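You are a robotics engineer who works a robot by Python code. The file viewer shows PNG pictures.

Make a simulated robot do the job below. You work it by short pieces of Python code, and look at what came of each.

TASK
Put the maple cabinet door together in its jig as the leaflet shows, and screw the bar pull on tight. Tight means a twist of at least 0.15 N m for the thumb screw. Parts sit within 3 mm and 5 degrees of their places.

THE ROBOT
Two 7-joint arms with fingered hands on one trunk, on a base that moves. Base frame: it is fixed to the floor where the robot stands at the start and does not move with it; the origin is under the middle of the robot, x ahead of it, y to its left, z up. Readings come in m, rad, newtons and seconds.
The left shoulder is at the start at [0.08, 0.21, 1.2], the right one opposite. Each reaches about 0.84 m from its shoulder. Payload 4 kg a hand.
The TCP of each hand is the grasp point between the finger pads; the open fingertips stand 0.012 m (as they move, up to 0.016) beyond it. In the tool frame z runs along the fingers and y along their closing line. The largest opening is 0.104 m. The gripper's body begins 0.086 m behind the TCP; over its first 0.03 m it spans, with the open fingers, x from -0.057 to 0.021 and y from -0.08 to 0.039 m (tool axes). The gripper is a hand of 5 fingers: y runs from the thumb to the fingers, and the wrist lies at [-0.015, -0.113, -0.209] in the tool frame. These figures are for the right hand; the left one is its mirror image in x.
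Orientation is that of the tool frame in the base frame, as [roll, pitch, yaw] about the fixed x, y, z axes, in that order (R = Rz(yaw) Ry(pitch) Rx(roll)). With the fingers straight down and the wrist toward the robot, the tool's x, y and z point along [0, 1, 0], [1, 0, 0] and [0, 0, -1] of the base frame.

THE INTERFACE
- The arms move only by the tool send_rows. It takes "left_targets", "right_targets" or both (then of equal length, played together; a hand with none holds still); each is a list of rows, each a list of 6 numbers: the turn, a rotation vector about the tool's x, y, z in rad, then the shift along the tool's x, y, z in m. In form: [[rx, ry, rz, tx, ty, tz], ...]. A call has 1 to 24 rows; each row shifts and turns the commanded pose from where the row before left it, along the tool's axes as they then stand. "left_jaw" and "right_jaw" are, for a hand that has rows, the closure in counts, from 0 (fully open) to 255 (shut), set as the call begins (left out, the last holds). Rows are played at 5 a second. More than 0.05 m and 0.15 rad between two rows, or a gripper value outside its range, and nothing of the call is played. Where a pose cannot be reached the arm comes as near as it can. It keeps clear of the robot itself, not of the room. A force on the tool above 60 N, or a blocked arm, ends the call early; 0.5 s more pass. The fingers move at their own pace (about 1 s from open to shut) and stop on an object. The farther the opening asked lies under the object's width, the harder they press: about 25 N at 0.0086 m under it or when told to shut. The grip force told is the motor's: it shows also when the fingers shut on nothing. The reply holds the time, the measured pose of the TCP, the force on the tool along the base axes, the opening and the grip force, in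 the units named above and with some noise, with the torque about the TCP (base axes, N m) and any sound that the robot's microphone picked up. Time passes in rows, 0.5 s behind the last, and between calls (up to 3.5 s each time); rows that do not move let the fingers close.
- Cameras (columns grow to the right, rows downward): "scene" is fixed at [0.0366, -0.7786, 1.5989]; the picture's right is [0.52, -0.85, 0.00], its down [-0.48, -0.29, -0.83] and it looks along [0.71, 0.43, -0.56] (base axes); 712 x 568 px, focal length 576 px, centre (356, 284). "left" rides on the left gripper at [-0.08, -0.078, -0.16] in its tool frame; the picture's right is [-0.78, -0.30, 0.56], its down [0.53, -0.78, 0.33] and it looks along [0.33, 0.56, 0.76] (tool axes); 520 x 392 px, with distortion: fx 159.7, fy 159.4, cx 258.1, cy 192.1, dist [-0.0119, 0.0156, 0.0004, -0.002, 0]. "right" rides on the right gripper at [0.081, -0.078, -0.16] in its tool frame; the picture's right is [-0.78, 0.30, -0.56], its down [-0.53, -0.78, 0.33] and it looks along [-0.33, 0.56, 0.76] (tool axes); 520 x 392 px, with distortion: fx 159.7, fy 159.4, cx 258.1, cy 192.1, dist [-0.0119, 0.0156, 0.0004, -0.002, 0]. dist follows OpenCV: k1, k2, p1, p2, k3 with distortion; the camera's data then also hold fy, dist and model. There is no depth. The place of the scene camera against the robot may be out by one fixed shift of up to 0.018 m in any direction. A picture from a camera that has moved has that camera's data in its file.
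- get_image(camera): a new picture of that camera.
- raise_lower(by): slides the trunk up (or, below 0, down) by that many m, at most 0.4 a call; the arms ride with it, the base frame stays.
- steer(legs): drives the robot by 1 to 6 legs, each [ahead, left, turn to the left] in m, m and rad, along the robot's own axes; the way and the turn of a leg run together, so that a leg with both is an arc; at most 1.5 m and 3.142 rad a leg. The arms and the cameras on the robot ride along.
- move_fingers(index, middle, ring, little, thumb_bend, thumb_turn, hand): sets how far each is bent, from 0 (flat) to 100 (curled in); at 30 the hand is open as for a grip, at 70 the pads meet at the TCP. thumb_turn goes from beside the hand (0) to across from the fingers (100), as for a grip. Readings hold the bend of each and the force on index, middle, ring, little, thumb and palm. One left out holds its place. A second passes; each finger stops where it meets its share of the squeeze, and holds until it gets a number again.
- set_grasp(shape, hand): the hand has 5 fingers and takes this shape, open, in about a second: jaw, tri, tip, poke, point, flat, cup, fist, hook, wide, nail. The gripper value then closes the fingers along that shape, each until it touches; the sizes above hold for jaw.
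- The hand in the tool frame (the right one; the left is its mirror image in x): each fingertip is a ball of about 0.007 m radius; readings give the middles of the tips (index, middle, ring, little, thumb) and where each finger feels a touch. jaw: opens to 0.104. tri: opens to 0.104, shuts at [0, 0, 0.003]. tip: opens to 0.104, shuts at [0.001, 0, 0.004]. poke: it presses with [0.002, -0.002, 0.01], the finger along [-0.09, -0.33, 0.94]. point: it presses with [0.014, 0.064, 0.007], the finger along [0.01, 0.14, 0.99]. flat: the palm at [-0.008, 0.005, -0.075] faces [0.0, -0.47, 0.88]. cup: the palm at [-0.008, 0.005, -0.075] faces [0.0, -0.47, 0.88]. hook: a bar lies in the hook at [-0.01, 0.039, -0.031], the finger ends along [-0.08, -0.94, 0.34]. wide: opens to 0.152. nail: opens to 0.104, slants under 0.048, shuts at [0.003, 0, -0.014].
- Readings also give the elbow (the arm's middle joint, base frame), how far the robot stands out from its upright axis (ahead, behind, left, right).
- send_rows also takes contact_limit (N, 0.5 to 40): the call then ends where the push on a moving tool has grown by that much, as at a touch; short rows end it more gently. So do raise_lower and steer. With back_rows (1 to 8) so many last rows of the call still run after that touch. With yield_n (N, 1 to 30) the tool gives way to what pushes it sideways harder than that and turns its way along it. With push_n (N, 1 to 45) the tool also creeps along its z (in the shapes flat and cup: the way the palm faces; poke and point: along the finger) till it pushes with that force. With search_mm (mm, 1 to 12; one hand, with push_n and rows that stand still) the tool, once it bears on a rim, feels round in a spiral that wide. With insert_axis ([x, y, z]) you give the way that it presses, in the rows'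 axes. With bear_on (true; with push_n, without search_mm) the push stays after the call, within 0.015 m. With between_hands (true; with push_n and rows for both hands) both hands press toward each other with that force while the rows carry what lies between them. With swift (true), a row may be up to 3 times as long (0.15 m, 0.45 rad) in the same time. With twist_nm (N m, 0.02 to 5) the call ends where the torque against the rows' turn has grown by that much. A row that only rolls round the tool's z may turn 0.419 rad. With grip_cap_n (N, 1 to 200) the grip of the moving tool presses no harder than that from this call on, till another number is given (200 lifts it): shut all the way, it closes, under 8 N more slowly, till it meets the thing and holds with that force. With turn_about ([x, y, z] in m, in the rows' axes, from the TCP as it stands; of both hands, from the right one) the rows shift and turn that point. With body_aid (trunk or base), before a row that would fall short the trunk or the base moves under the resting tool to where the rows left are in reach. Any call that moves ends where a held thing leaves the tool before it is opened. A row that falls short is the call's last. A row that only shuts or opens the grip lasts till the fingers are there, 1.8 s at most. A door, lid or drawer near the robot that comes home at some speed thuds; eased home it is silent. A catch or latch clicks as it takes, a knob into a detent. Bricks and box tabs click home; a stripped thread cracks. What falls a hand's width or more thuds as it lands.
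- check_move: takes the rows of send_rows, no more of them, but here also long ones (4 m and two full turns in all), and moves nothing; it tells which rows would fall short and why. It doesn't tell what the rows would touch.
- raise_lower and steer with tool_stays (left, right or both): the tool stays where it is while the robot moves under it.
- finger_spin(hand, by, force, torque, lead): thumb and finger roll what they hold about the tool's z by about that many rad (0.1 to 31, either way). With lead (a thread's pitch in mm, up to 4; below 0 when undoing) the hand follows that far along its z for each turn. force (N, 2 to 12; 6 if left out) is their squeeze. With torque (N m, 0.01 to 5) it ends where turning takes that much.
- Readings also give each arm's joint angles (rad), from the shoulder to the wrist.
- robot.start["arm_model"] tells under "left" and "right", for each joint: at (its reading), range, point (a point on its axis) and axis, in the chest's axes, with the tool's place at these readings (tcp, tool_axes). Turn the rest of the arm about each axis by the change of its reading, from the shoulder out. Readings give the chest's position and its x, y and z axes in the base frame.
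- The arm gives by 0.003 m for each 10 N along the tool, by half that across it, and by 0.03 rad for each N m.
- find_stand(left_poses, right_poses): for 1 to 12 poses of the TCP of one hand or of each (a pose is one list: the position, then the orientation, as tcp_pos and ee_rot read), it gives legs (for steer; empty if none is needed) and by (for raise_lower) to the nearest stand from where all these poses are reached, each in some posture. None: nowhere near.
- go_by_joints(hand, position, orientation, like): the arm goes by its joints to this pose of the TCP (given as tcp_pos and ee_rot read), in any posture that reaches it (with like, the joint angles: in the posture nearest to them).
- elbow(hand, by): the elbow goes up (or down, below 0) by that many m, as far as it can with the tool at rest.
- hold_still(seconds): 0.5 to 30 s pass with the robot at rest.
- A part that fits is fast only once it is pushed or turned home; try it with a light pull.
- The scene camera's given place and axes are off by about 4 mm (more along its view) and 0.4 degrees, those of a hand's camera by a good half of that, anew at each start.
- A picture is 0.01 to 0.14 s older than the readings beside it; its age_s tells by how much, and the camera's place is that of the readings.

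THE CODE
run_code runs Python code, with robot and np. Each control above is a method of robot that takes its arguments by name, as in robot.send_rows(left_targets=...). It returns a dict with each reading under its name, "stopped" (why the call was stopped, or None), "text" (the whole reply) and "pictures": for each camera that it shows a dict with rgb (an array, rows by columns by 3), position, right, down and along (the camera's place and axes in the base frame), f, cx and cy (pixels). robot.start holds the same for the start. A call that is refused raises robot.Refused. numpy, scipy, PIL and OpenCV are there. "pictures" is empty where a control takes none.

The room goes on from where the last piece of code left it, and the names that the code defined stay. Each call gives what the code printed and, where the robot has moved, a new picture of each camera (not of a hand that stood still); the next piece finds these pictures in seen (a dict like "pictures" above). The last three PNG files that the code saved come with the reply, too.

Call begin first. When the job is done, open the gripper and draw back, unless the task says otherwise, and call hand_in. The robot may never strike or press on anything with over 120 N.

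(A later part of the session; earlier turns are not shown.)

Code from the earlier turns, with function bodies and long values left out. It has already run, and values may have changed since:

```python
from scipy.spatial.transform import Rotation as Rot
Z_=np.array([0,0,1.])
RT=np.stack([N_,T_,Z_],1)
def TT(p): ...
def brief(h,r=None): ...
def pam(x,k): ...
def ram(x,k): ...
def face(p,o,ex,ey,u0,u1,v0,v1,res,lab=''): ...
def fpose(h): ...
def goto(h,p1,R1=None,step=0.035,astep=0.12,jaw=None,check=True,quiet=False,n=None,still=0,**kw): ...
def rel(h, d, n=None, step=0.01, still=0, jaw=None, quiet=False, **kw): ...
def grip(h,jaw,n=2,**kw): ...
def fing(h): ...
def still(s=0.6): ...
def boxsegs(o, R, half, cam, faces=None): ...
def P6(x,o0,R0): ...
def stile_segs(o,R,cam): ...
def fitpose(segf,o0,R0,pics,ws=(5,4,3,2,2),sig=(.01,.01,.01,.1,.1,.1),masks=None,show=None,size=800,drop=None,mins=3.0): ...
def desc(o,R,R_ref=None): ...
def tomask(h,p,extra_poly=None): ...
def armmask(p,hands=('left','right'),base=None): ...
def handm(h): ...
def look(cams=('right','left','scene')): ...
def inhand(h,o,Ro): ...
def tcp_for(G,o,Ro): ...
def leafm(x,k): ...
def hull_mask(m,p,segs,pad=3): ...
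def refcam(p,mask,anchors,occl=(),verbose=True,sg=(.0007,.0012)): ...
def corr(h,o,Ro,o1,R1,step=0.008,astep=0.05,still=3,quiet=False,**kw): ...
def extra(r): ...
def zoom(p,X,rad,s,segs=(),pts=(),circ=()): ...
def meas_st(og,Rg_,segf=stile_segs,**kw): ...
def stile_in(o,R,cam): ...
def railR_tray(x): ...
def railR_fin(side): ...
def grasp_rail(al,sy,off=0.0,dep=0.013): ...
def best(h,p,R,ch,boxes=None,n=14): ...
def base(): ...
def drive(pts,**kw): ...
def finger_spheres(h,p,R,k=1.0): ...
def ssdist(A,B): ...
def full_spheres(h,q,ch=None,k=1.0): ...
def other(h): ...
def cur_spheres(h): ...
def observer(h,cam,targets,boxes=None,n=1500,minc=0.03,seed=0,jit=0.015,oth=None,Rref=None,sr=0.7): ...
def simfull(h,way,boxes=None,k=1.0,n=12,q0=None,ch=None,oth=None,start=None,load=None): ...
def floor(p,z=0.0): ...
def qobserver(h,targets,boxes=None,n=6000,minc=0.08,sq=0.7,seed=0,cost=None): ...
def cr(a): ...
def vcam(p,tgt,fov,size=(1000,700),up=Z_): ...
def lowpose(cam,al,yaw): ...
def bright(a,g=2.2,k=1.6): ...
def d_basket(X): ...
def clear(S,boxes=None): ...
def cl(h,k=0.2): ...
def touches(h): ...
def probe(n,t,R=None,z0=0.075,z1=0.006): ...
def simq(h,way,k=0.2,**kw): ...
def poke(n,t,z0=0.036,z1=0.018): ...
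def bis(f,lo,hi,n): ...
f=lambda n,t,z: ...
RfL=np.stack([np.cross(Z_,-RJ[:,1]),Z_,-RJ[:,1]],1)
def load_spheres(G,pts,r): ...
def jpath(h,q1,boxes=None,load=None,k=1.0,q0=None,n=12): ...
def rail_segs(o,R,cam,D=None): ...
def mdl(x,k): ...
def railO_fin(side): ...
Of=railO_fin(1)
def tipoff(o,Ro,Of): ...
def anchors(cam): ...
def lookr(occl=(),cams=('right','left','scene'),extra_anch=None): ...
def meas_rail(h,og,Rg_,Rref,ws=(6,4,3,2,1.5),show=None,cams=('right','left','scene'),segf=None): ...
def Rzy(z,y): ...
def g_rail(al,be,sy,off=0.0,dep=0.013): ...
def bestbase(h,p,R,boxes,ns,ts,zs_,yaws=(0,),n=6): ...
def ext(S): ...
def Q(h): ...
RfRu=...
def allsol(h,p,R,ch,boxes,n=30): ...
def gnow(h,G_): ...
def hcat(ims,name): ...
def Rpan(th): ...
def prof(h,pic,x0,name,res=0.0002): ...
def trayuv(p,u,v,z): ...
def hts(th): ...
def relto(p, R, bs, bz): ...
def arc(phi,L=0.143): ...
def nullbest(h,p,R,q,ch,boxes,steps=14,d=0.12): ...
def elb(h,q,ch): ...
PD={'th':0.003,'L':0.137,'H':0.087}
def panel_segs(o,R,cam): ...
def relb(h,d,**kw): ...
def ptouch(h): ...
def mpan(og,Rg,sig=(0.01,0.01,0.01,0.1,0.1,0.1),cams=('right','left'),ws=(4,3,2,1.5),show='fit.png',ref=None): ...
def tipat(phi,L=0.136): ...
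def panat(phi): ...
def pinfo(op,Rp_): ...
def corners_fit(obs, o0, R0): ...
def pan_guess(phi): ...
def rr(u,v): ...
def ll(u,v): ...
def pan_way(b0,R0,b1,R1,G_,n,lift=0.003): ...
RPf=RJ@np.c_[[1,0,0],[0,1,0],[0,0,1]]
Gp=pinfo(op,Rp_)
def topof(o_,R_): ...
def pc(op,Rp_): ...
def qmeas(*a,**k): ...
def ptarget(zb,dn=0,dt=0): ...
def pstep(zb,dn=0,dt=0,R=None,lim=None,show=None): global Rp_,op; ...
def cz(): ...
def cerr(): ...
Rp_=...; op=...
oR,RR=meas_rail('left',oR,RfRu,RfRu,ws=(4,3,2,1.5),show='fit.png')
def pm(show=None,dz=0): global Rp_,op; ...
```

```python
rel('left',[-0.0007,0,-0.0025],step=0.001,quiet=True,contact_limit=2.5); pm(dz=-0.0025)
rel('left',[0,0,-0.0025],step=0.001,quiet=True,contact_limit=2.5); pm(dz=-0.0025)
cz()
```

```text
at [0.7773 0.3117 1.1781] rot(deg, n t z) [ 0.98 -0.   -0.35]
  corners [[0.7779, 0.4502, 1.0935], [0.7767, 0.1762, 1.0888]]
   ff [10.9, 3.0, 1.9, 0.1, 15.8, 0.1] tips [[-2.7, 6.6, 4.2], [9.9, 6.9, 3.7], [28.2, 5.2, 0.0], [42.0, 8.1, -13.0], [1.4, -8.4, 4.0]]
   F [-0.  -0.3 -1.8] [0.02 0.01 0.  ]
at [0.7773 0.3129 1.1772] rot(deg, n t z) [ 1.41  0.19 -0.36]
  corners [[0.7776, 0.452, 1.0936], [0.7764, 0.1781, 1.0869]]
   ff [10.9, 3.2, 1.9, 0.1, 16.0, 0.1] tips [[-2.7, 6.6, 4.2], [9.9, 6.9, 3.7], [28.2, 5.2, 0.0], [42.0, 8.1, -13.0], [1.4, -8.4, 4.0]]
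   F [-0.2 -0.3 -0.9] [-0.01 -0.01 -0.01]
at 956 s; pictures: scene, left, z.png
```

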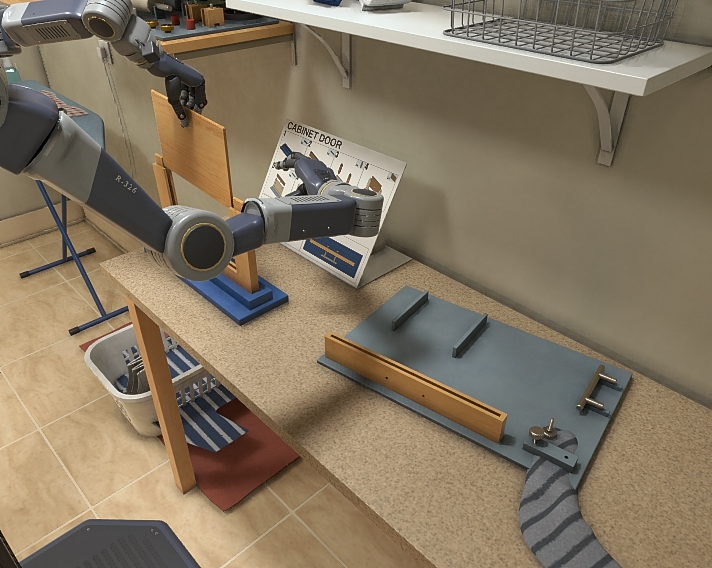

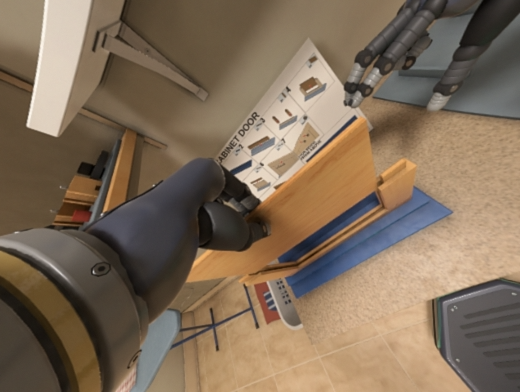

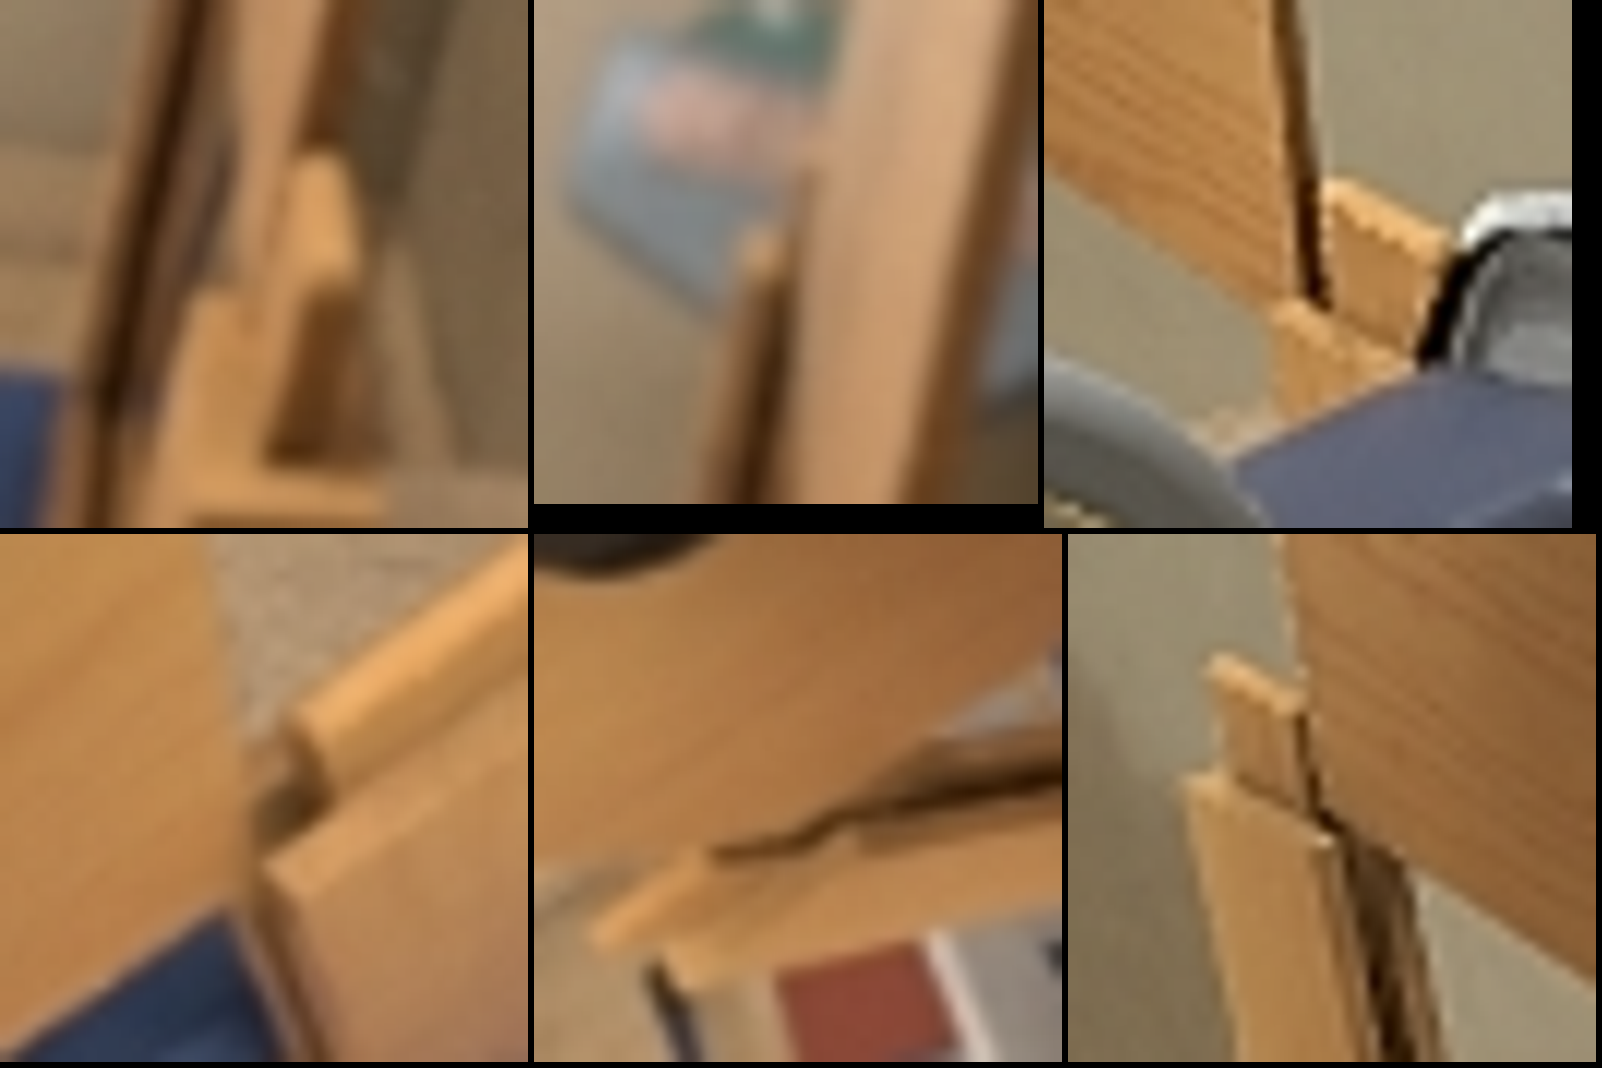

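```python
def pmove(d,w,n=5,**kw):
    # shift d (table frame) of the panel centre and turn w (deg, table frame) about it
    Rw=Rot.from_rotvec(RT@np.radians(w)).as_matrix()
    return corr('left',op,Rp_,op+RT@np.array(d),Rw@Rp_,step=max(np.linalg.norm(d)/n,1e-4),astep=max(np.linalg.norm(np.radians(w))/n,1e-3),still=1,quiet=True,**kw)
pmove([-0.001,-0.001,0],[0,0,0.45]); pm()
rel('left',[0,0,-0.002],step=0.001,quiet=True,contact_limit=2.5); pm(dz=-0.002)
cz()
```

```text
at [0.7763 0.3116 1.1777] rot(deg, n t z) [ 1.02 -0.04 -0.37]
  corners [[0.777, 0.4501, 1.0931], [0.7757, 0.1762, 1.0883]]
   ff [11.3, 3.6, 1.7, 0.1, 16.4, 0.0] tips [[-2.7, 6.6, 4.2], [9.9, 6.9, 3.7], [28.2, 5.2, 0.0], [42.0, 8.1, -13.0], [1.4, -8.4, 4.0]]
   F [-0.1 -0.7 -1.4] [ 0.01  0.01 -0.01]
at [0.7764 0.312  1.177 ] rot(deg, n t z) [ 1.16 -0.01 -0.41]
  corners [[0.7772, 0.4507, 1.0928], [0.7757, 0.1767, 1.0872]]
   ff [11.3, 3.6, 1.8, 0.0, 16.4, 0.0] tips [[-2.7, 6.6, 4.2], [9.9, 6.9, 3.7], [28.2, 5.2, 0.0], [42.0, 8.1, -13.0], [1.4, -8.4, 4.0]]
   F [ 0.1 -1.3 -0.4] [0.04 0.   0.02]
at 960 s; pictures: scene, z.png
```

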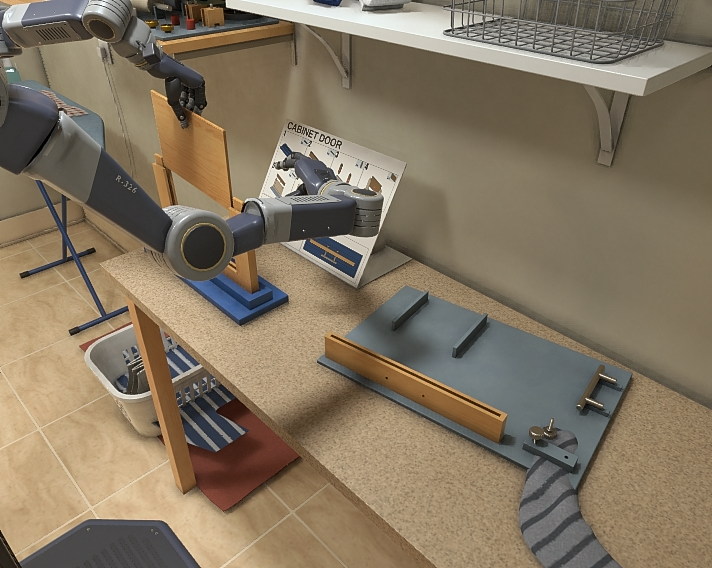

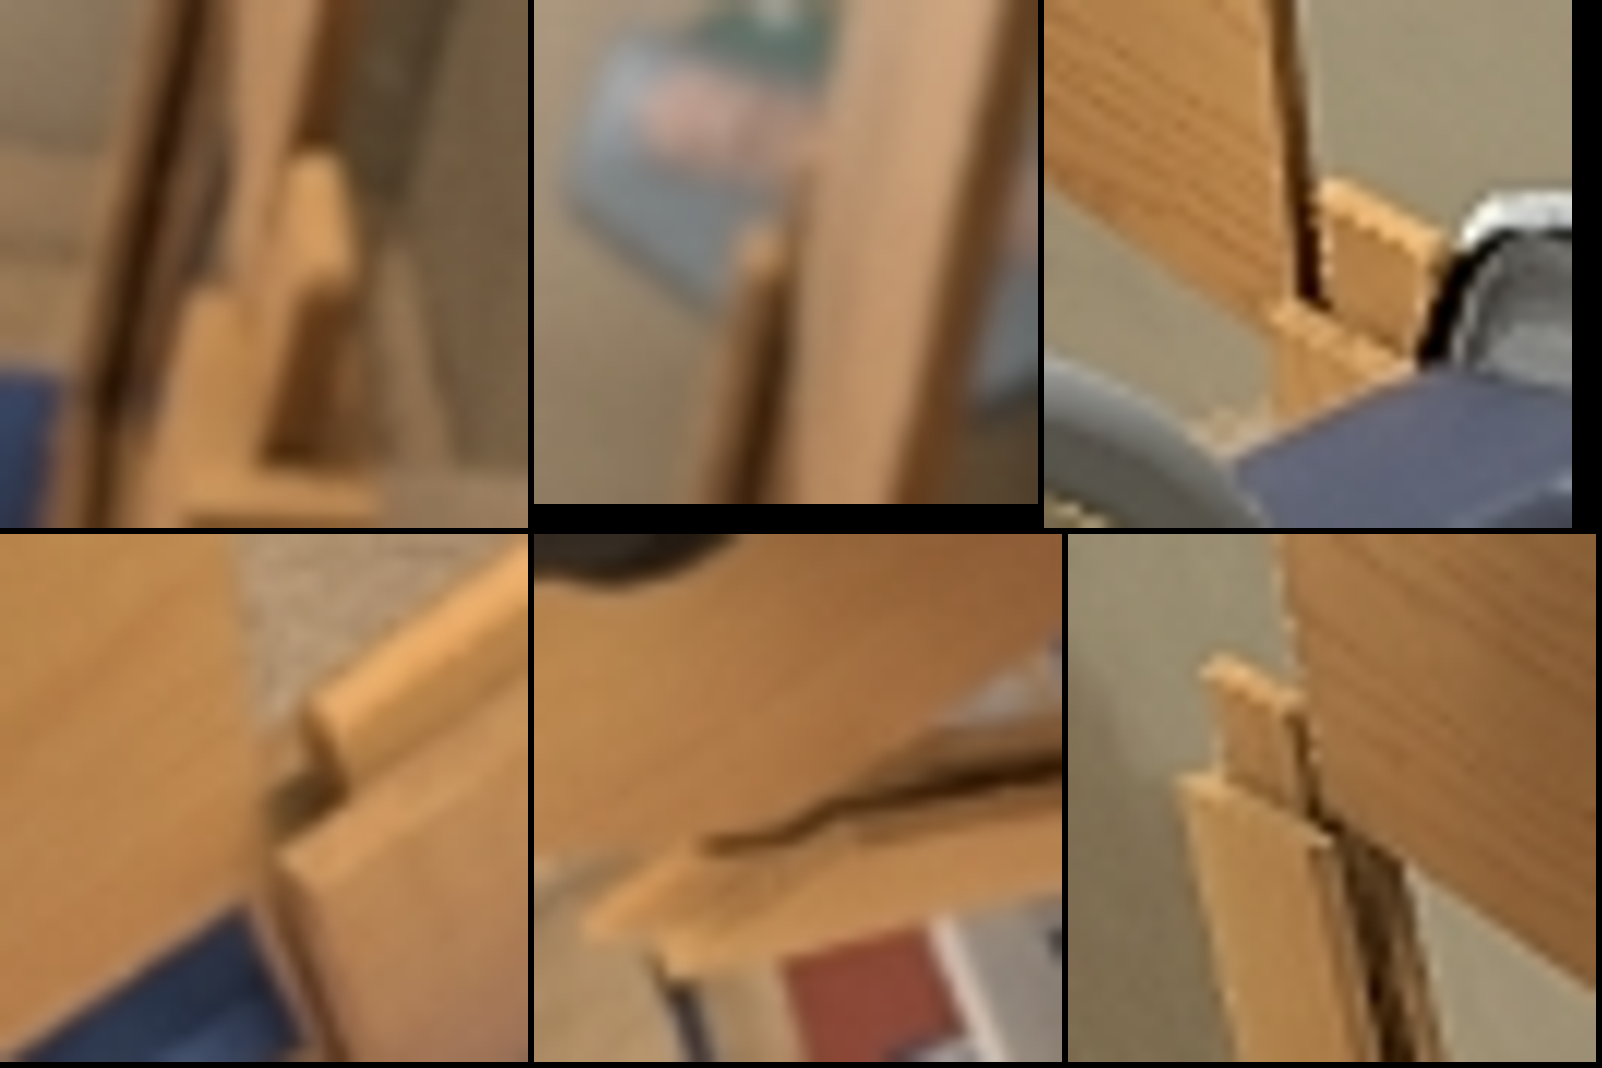

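```python
pmove([0,-0.003,0.002],[0.5,0,0]); pm()
oL,RL=meas_rail('left',Of,RfL,RfL,ws=(3,2,1.5),show='fit.png'); print(TT(topof(oL,RL)))
cz()
```

```text
at [0.7763 0.3085 1.1757] rot(deg, n t z) [1.2  0.06 0.2 ]
  corners [[0.7755, 0.4472, 1.0916], [0.7769, 0.1733, 1.0859]]
   ff [11.1, 3.7, 1.2, 0.0, 15.6, 0.1] tips [[-2.7, 6.6, 4.2], [11.1, 6.9, 4.9], [28.2, 5.2, 0.0], [42.0, 8.1, -13.0], [1.4, -8.4, 4.0]]
   F [ 0.1 -0.9 -1.9] [-0.01  0.03 -0.04]
  refcam [-0.6 -0.5 -0.1  0.4 -1.1  0.3] 327 0.2
  refcam [-0.2 -0.1  0.1  1.1 -0.6  0.7] 353 0.13
x [-0.0004 -0.002   0.0007  0.0124 -0.012  -0.0143] 
sd [0.0003 0.0011 0.0008 0.0118 0.0042 0.0099] {'right': (58, 0.58), 'left': (86, 0.21), 'scene': (19, 0.21)}
at [0.7758 0.4633 1.0117] rot(deg, n t z) [ 0.71 -0.69 -0.82]
[0.7745 0.4411 1.0899]
at 962 s; pictures: scene, left, fit.png, z.png
```

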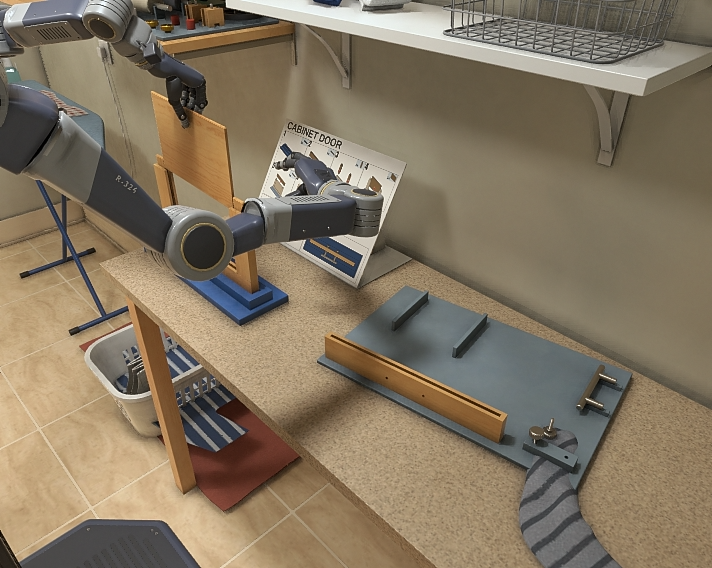

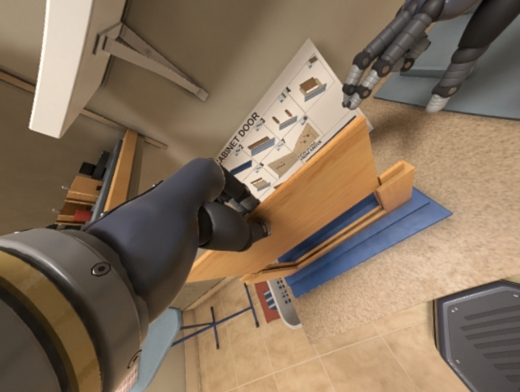

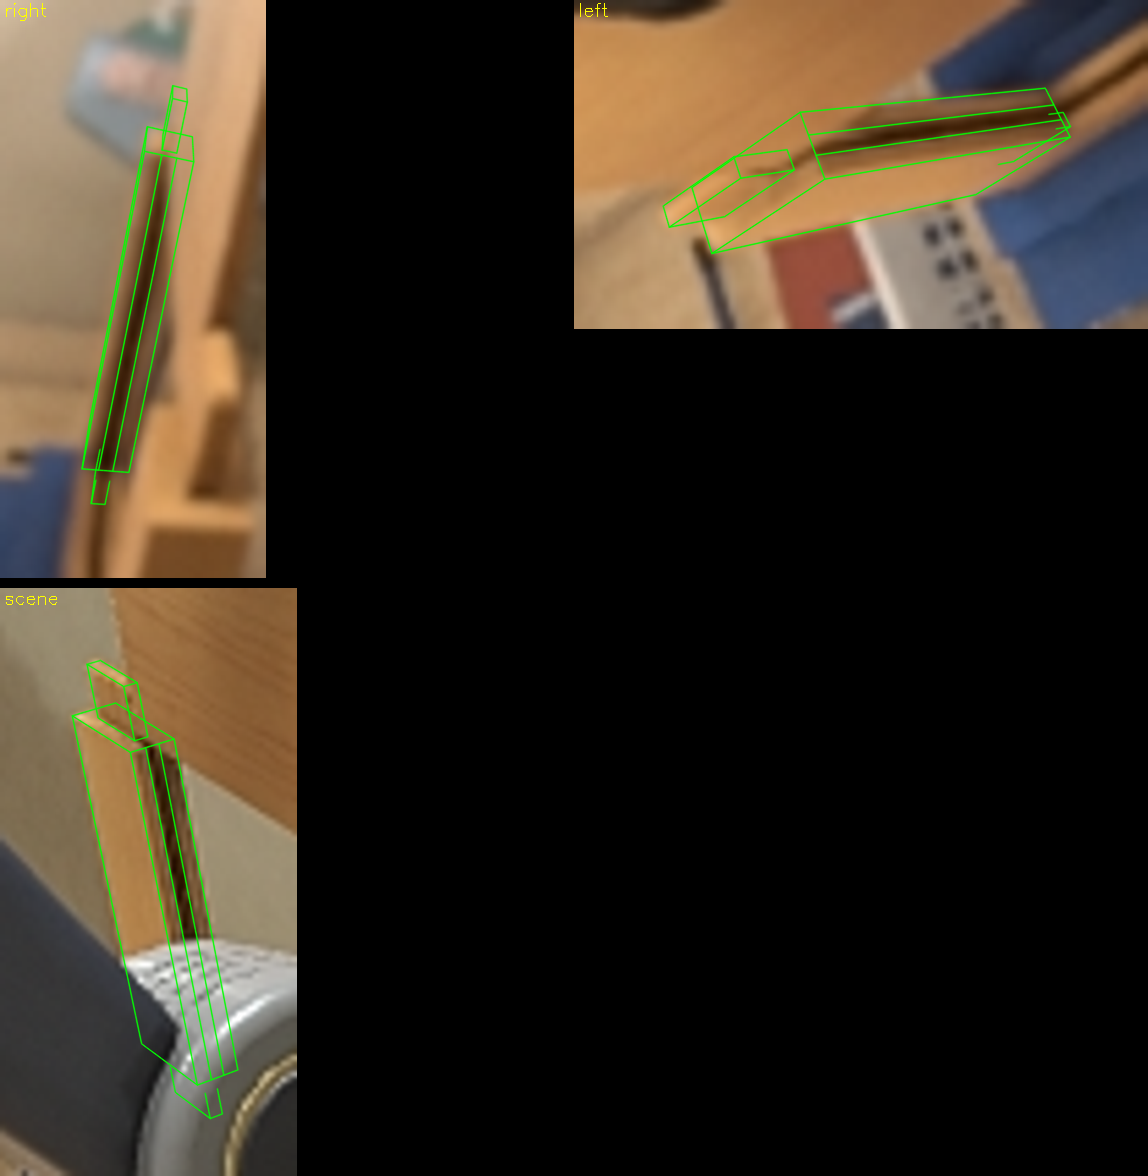

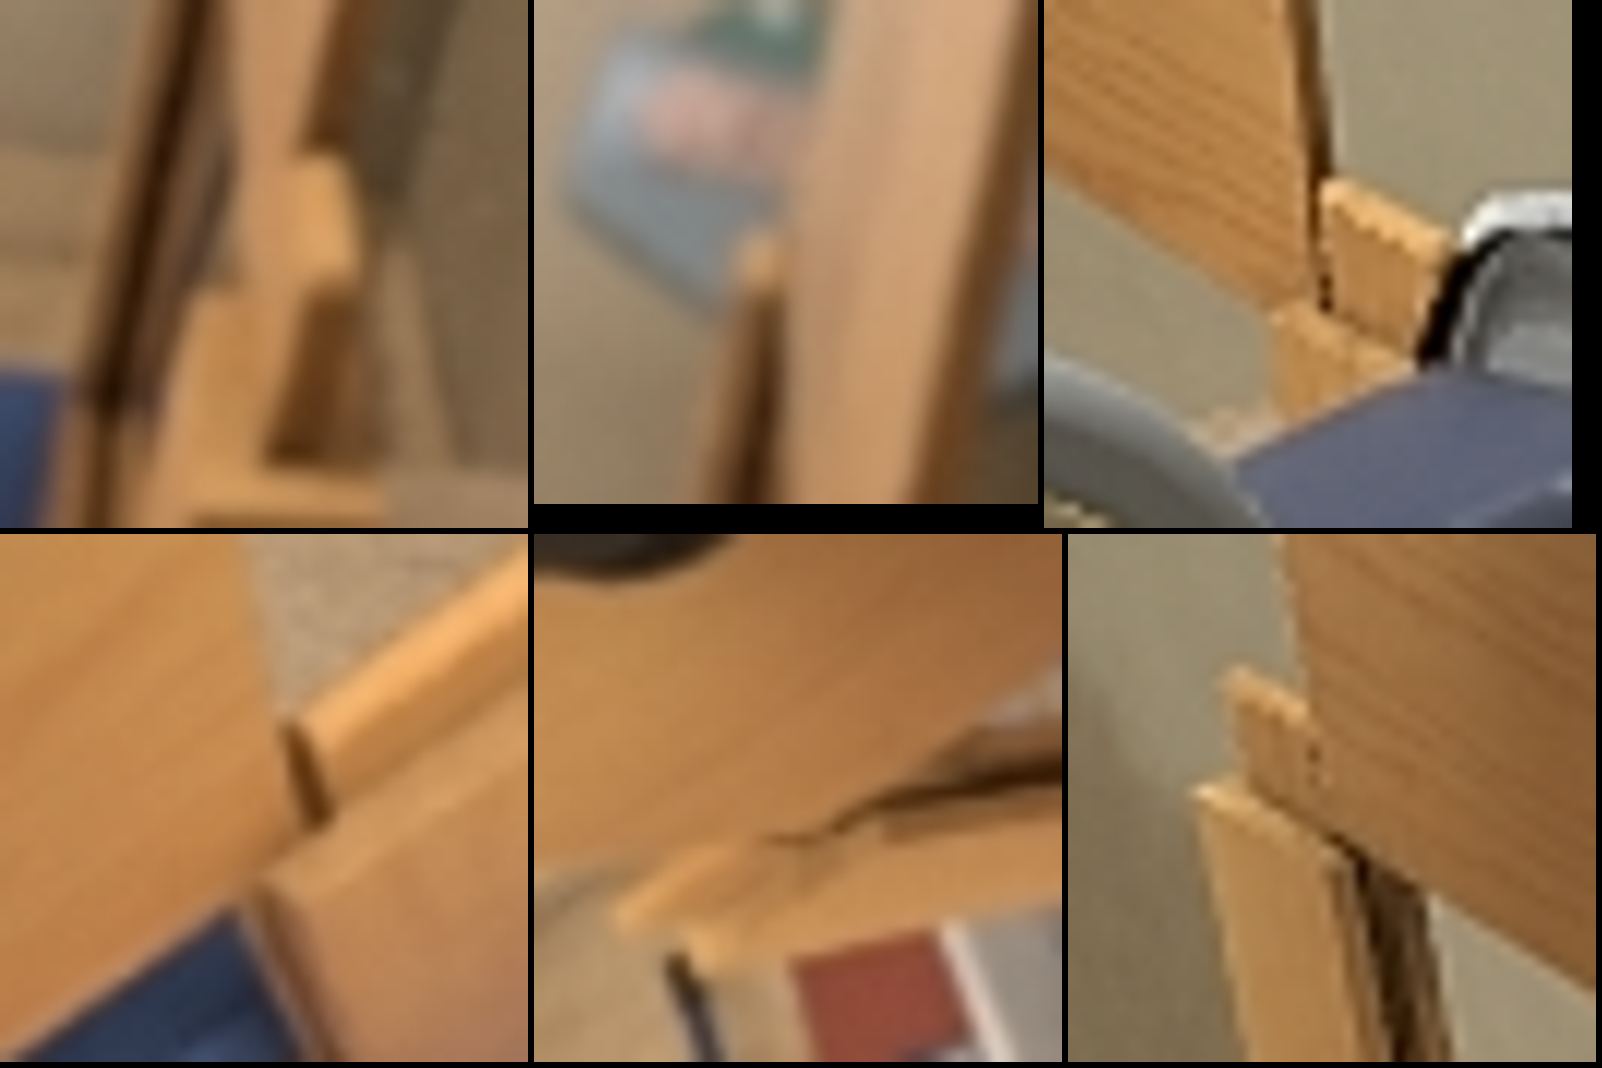

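```python
rel('left',[0,0,-0.004],step=0.001,quiet=True,contact_limit=2.5); pm(dz=-0.004)
cz()
```

```text
at [0.7765 0.3084 1.1724] rot(deg, n t z) [1.96 0.45 0.5 ]
  corners [[0.7744, 0.4482, 1.0902], [0.7773, 0.1744, 1.0808]]
   ff [11.1, 3.7, 1.2, 0.0, 15.5, 0.0] tips [[-2.7, 6.6, 4.2], [11.1, 6.9, 4.9], [27.2, 5.2, -0.7], [42.0, 8.1, -13.0], [1.4, -8.4, 4.0]]
   F [-0.2 -0.3 -1.9] [-0.02  0.    0.  ]
at 964 s; pictures: scene, left, z.png
```

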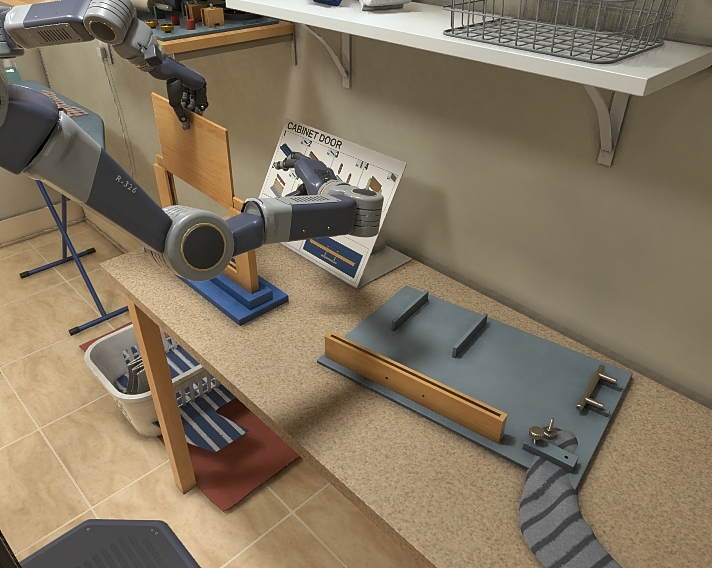

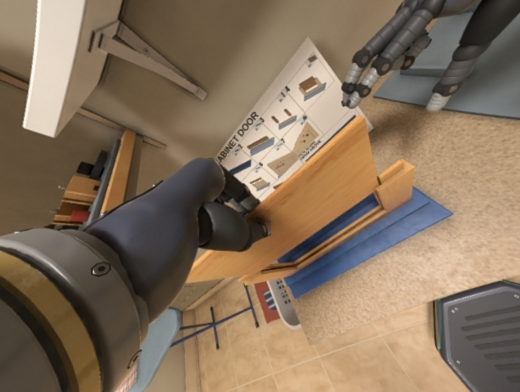

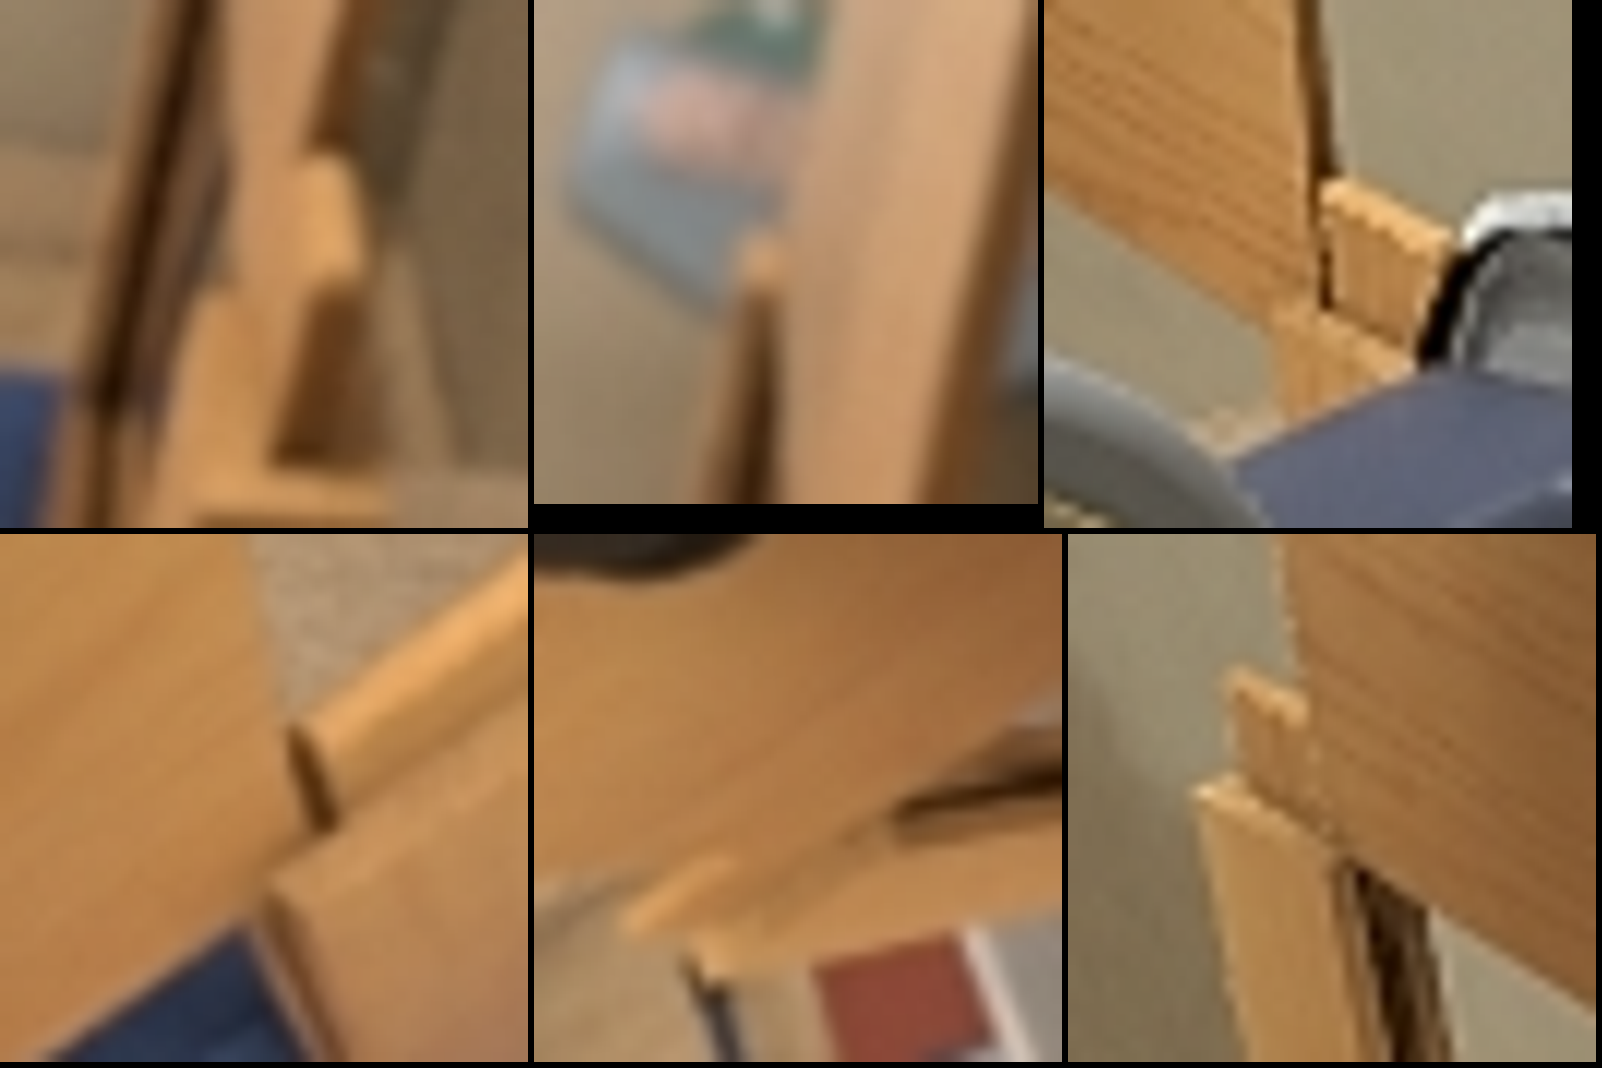

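```python
pmove([0.001,0,0.001],[0,0,-0.48]); pm()
cz()
```

```text
at [0.7772 0.308  1.1737] rot(deg, n t z) [1.15 0.63 0.13]
  corners [[0.7757, 0.4467, 1.0895], [0.7768, 0.1728, 1.084]]
   ff [11.1, 3.6, 1.0, 0.0, 15.4, 0.0] tips [[-2.7, 6.6, 4.2], [11.1, 6.9, 4.9], [27.2, 5.2, -0.7], [42.0, 8.1, -13.0], [1.4, -8.4, 4.0]]
   F [-0.4 -0.7 -1.8] [0.   0.03 0.  ]
at 966 s; pictures: scene, z.png
```

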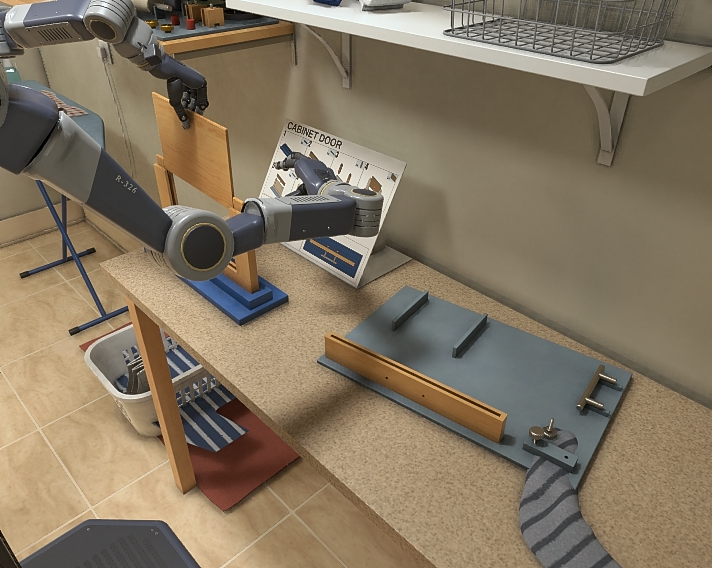

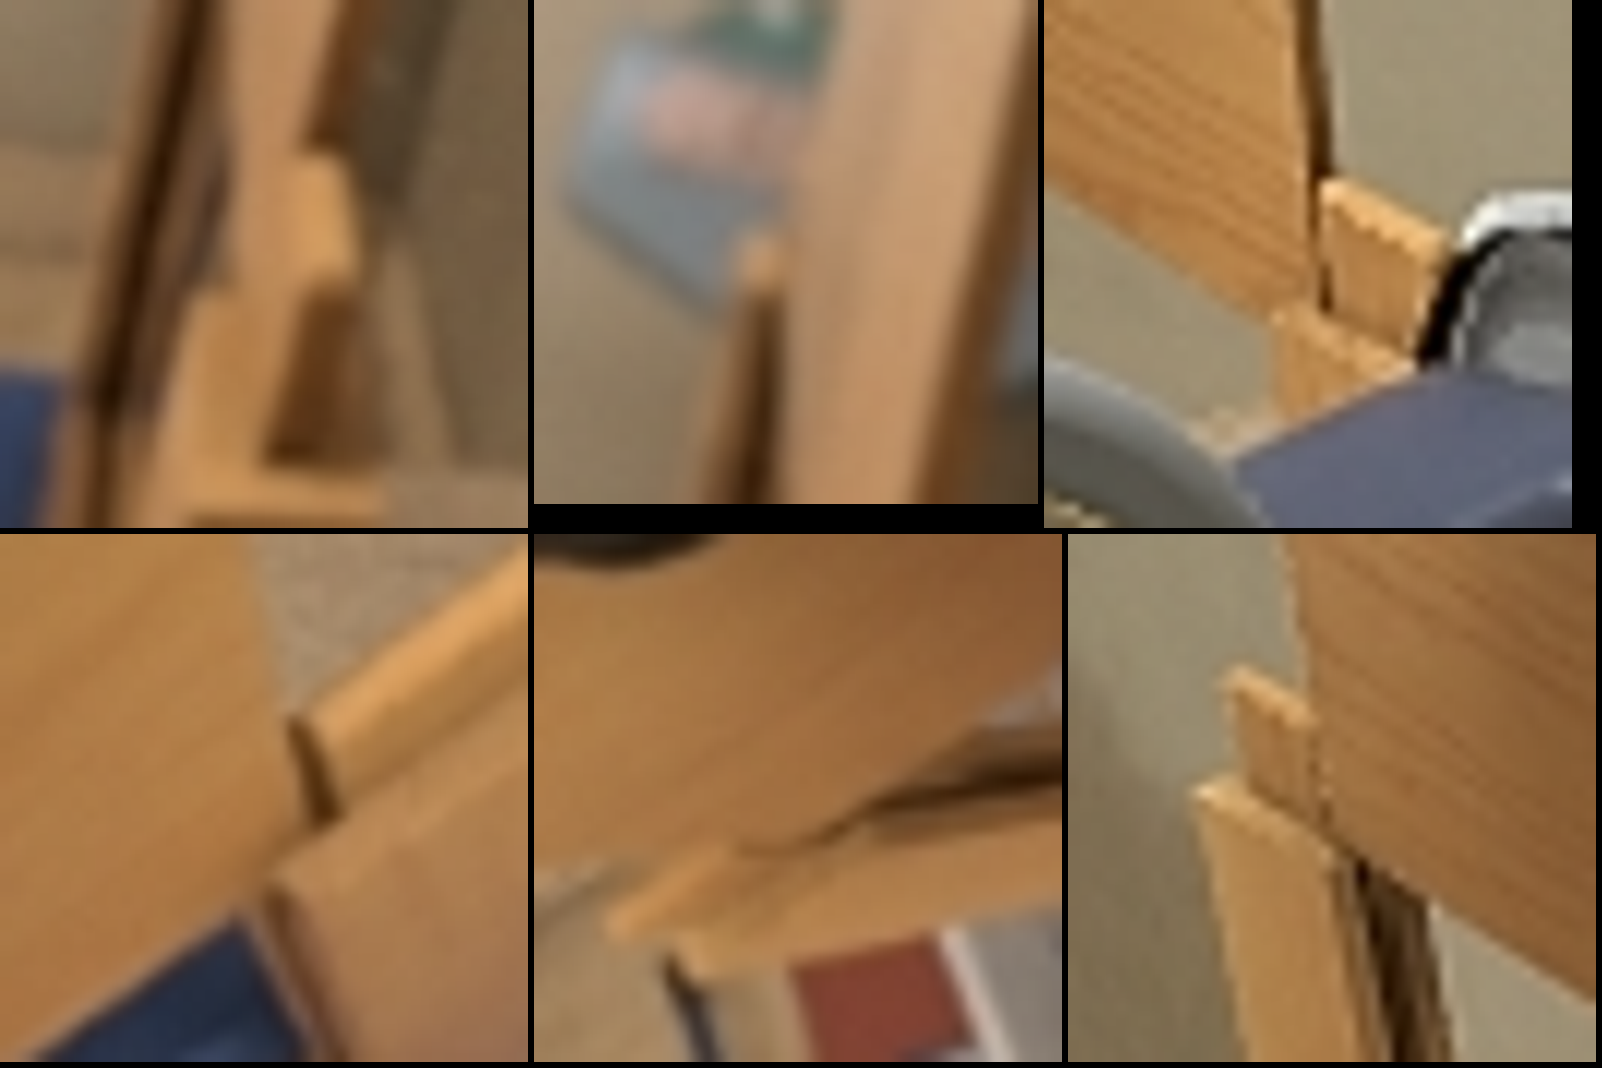

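```python
pmove([0.0003,0.0005,-0.004],[-0.2,0,-0.12],n=6,contact_limit=2.5); pm(dz=-0.004)
cz()
```

```text
at [0.7774 0.3086 1.1687] rot(deg, n t z) [1.41 0.7  0.28]
  corners [[0.7755, 0.4477, 1.0851], [0.7773, 0.1738, 1.0784]]
   ff [11.3, 3.6, 1.1, 0.0, 16.1, 0.0] tips [[-2.7, 6.6, 4.2], [11.0, 7.1, 2.4], [27.2, 5.2, -0.7], [42.0, 8.1, -13.0], [1.4, -8.4, 4.0]]
   F [-0.   0.5 -1.1] [-0.03  0.    0.02]
at 968 s; pictures: scene, left, z.png
```

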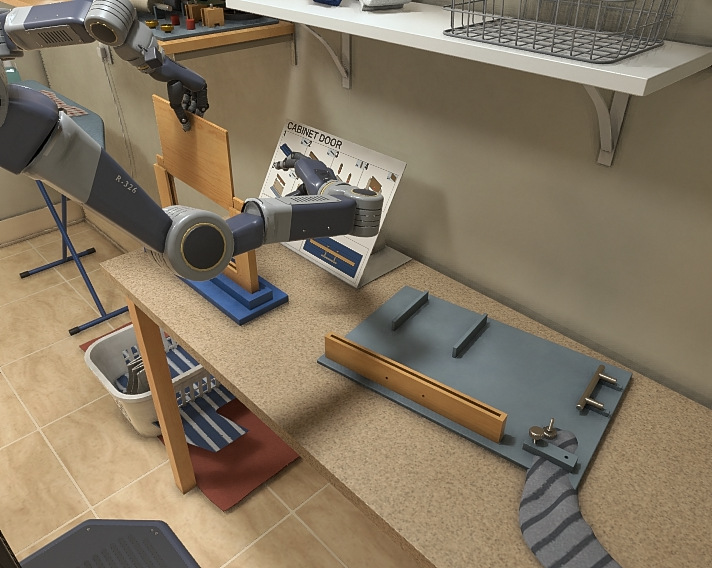

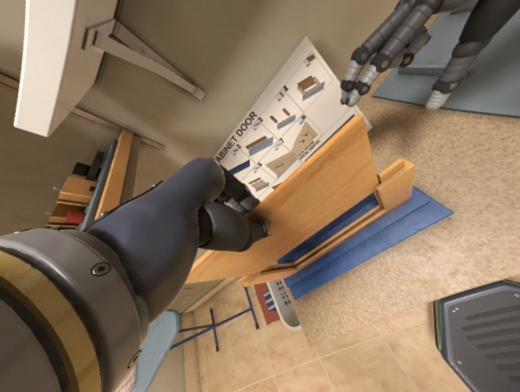

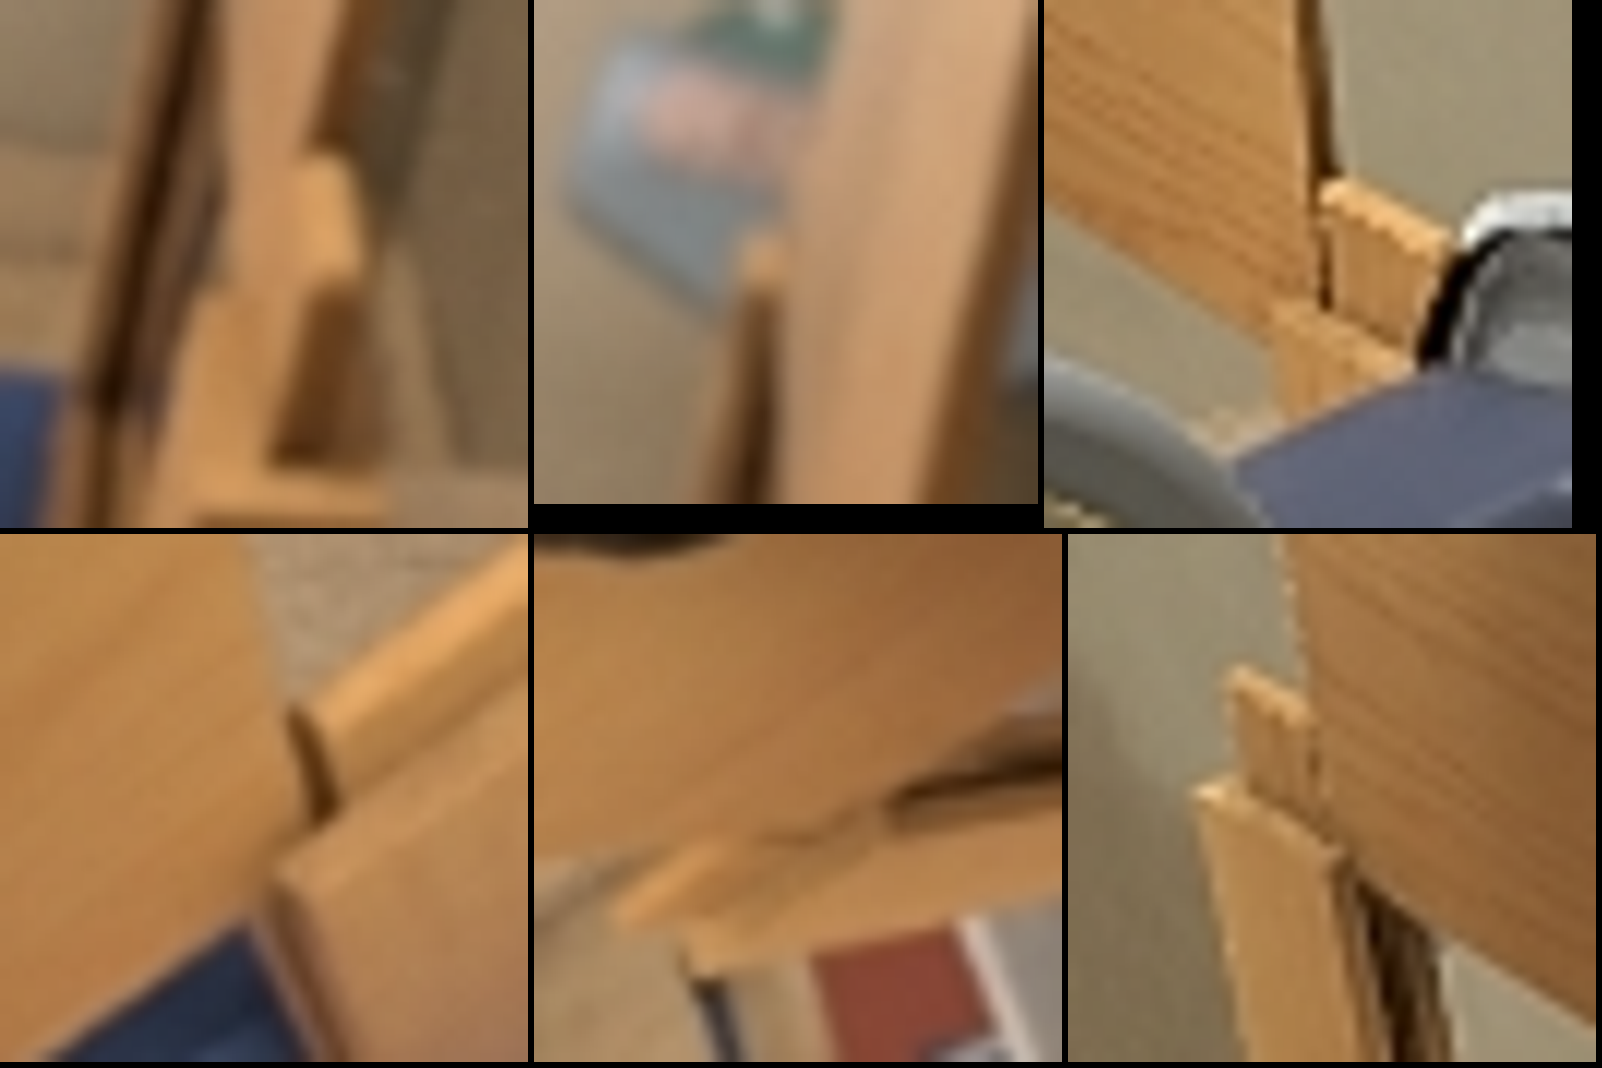

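```python
def pdown(zb,lim=3.5,dn=-0.0004,dt=-0.0005,show=None):
    global op,Rp_
    og=ptarget(zb,dn,dt); z0=fpose('left')[0][2]; zc=op[2]
    r=corr('left',op,Rp_,og,RPf,step=0.004,astep=0.005,quiet=True,still=1,contact_limit=lim); s=r['stopped'] if r else 'none'
    if s: print('STOP',s[:50])
    r=still(0.6); og[2]=zc+fpose('left')[0][2]-z0
    op,Rp_=qmeas('left',og,RPf,RPf,ws=(5,3,2,1.5),segf=panel_segs,show=show); desc(op,Rp_,RPf); pc(op,Rp_); print('   F',np.round(RT.T@np.array(r['left_ft_force']),1),np.round(RT.T@np.array(r['left_torque']),2),r['left_finger forces'])
    return s
for zb in (1.06,1.02,0.98):
    if pdown(zb,show='fit.png'): break
```

```text
at [0.7752 0.3112 1.1513] rot(deg, n t z) [0.68 0.32 0.1 ]
  corners [[0.7743, 0.4492, 1.066], [0.7753, 0.1752, 1.0627]]
   F [ 0.4  0.8 -1.7] [-0.07 -0.01 -0.01] [11.5, 3.3, 1.1, 0.1, 16.1, 0.0]
at [0.7759 0.3119 1.1046] rot(deg, n t z) [1.26 0.18 0.18]
  corners [[0.7749, 0.4508, 1.0206], [0.7763, 0.1769, 1.0146]]
   F [-0.4  0.1 -2. ] [-0.01  0.02  0.01] [11.4, 3.4, 1.1, 0.0, 15.9, 0.0]
at [0.7762 0.3135 1.069 ] rot(deg, n t z) [2.06 0.44 0.06]
  corners [[0.7752, 0.4535, 0.987], [0.7759, 0.1797, 0.9772]]
   F [-0.2  0.6 -1.8] [0.   0.02 0.  ] [11.4, 3.6, 1.4, 0.0, 16.5, 0.0]
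at 977 s; pictures: scene, left, fit.png
```

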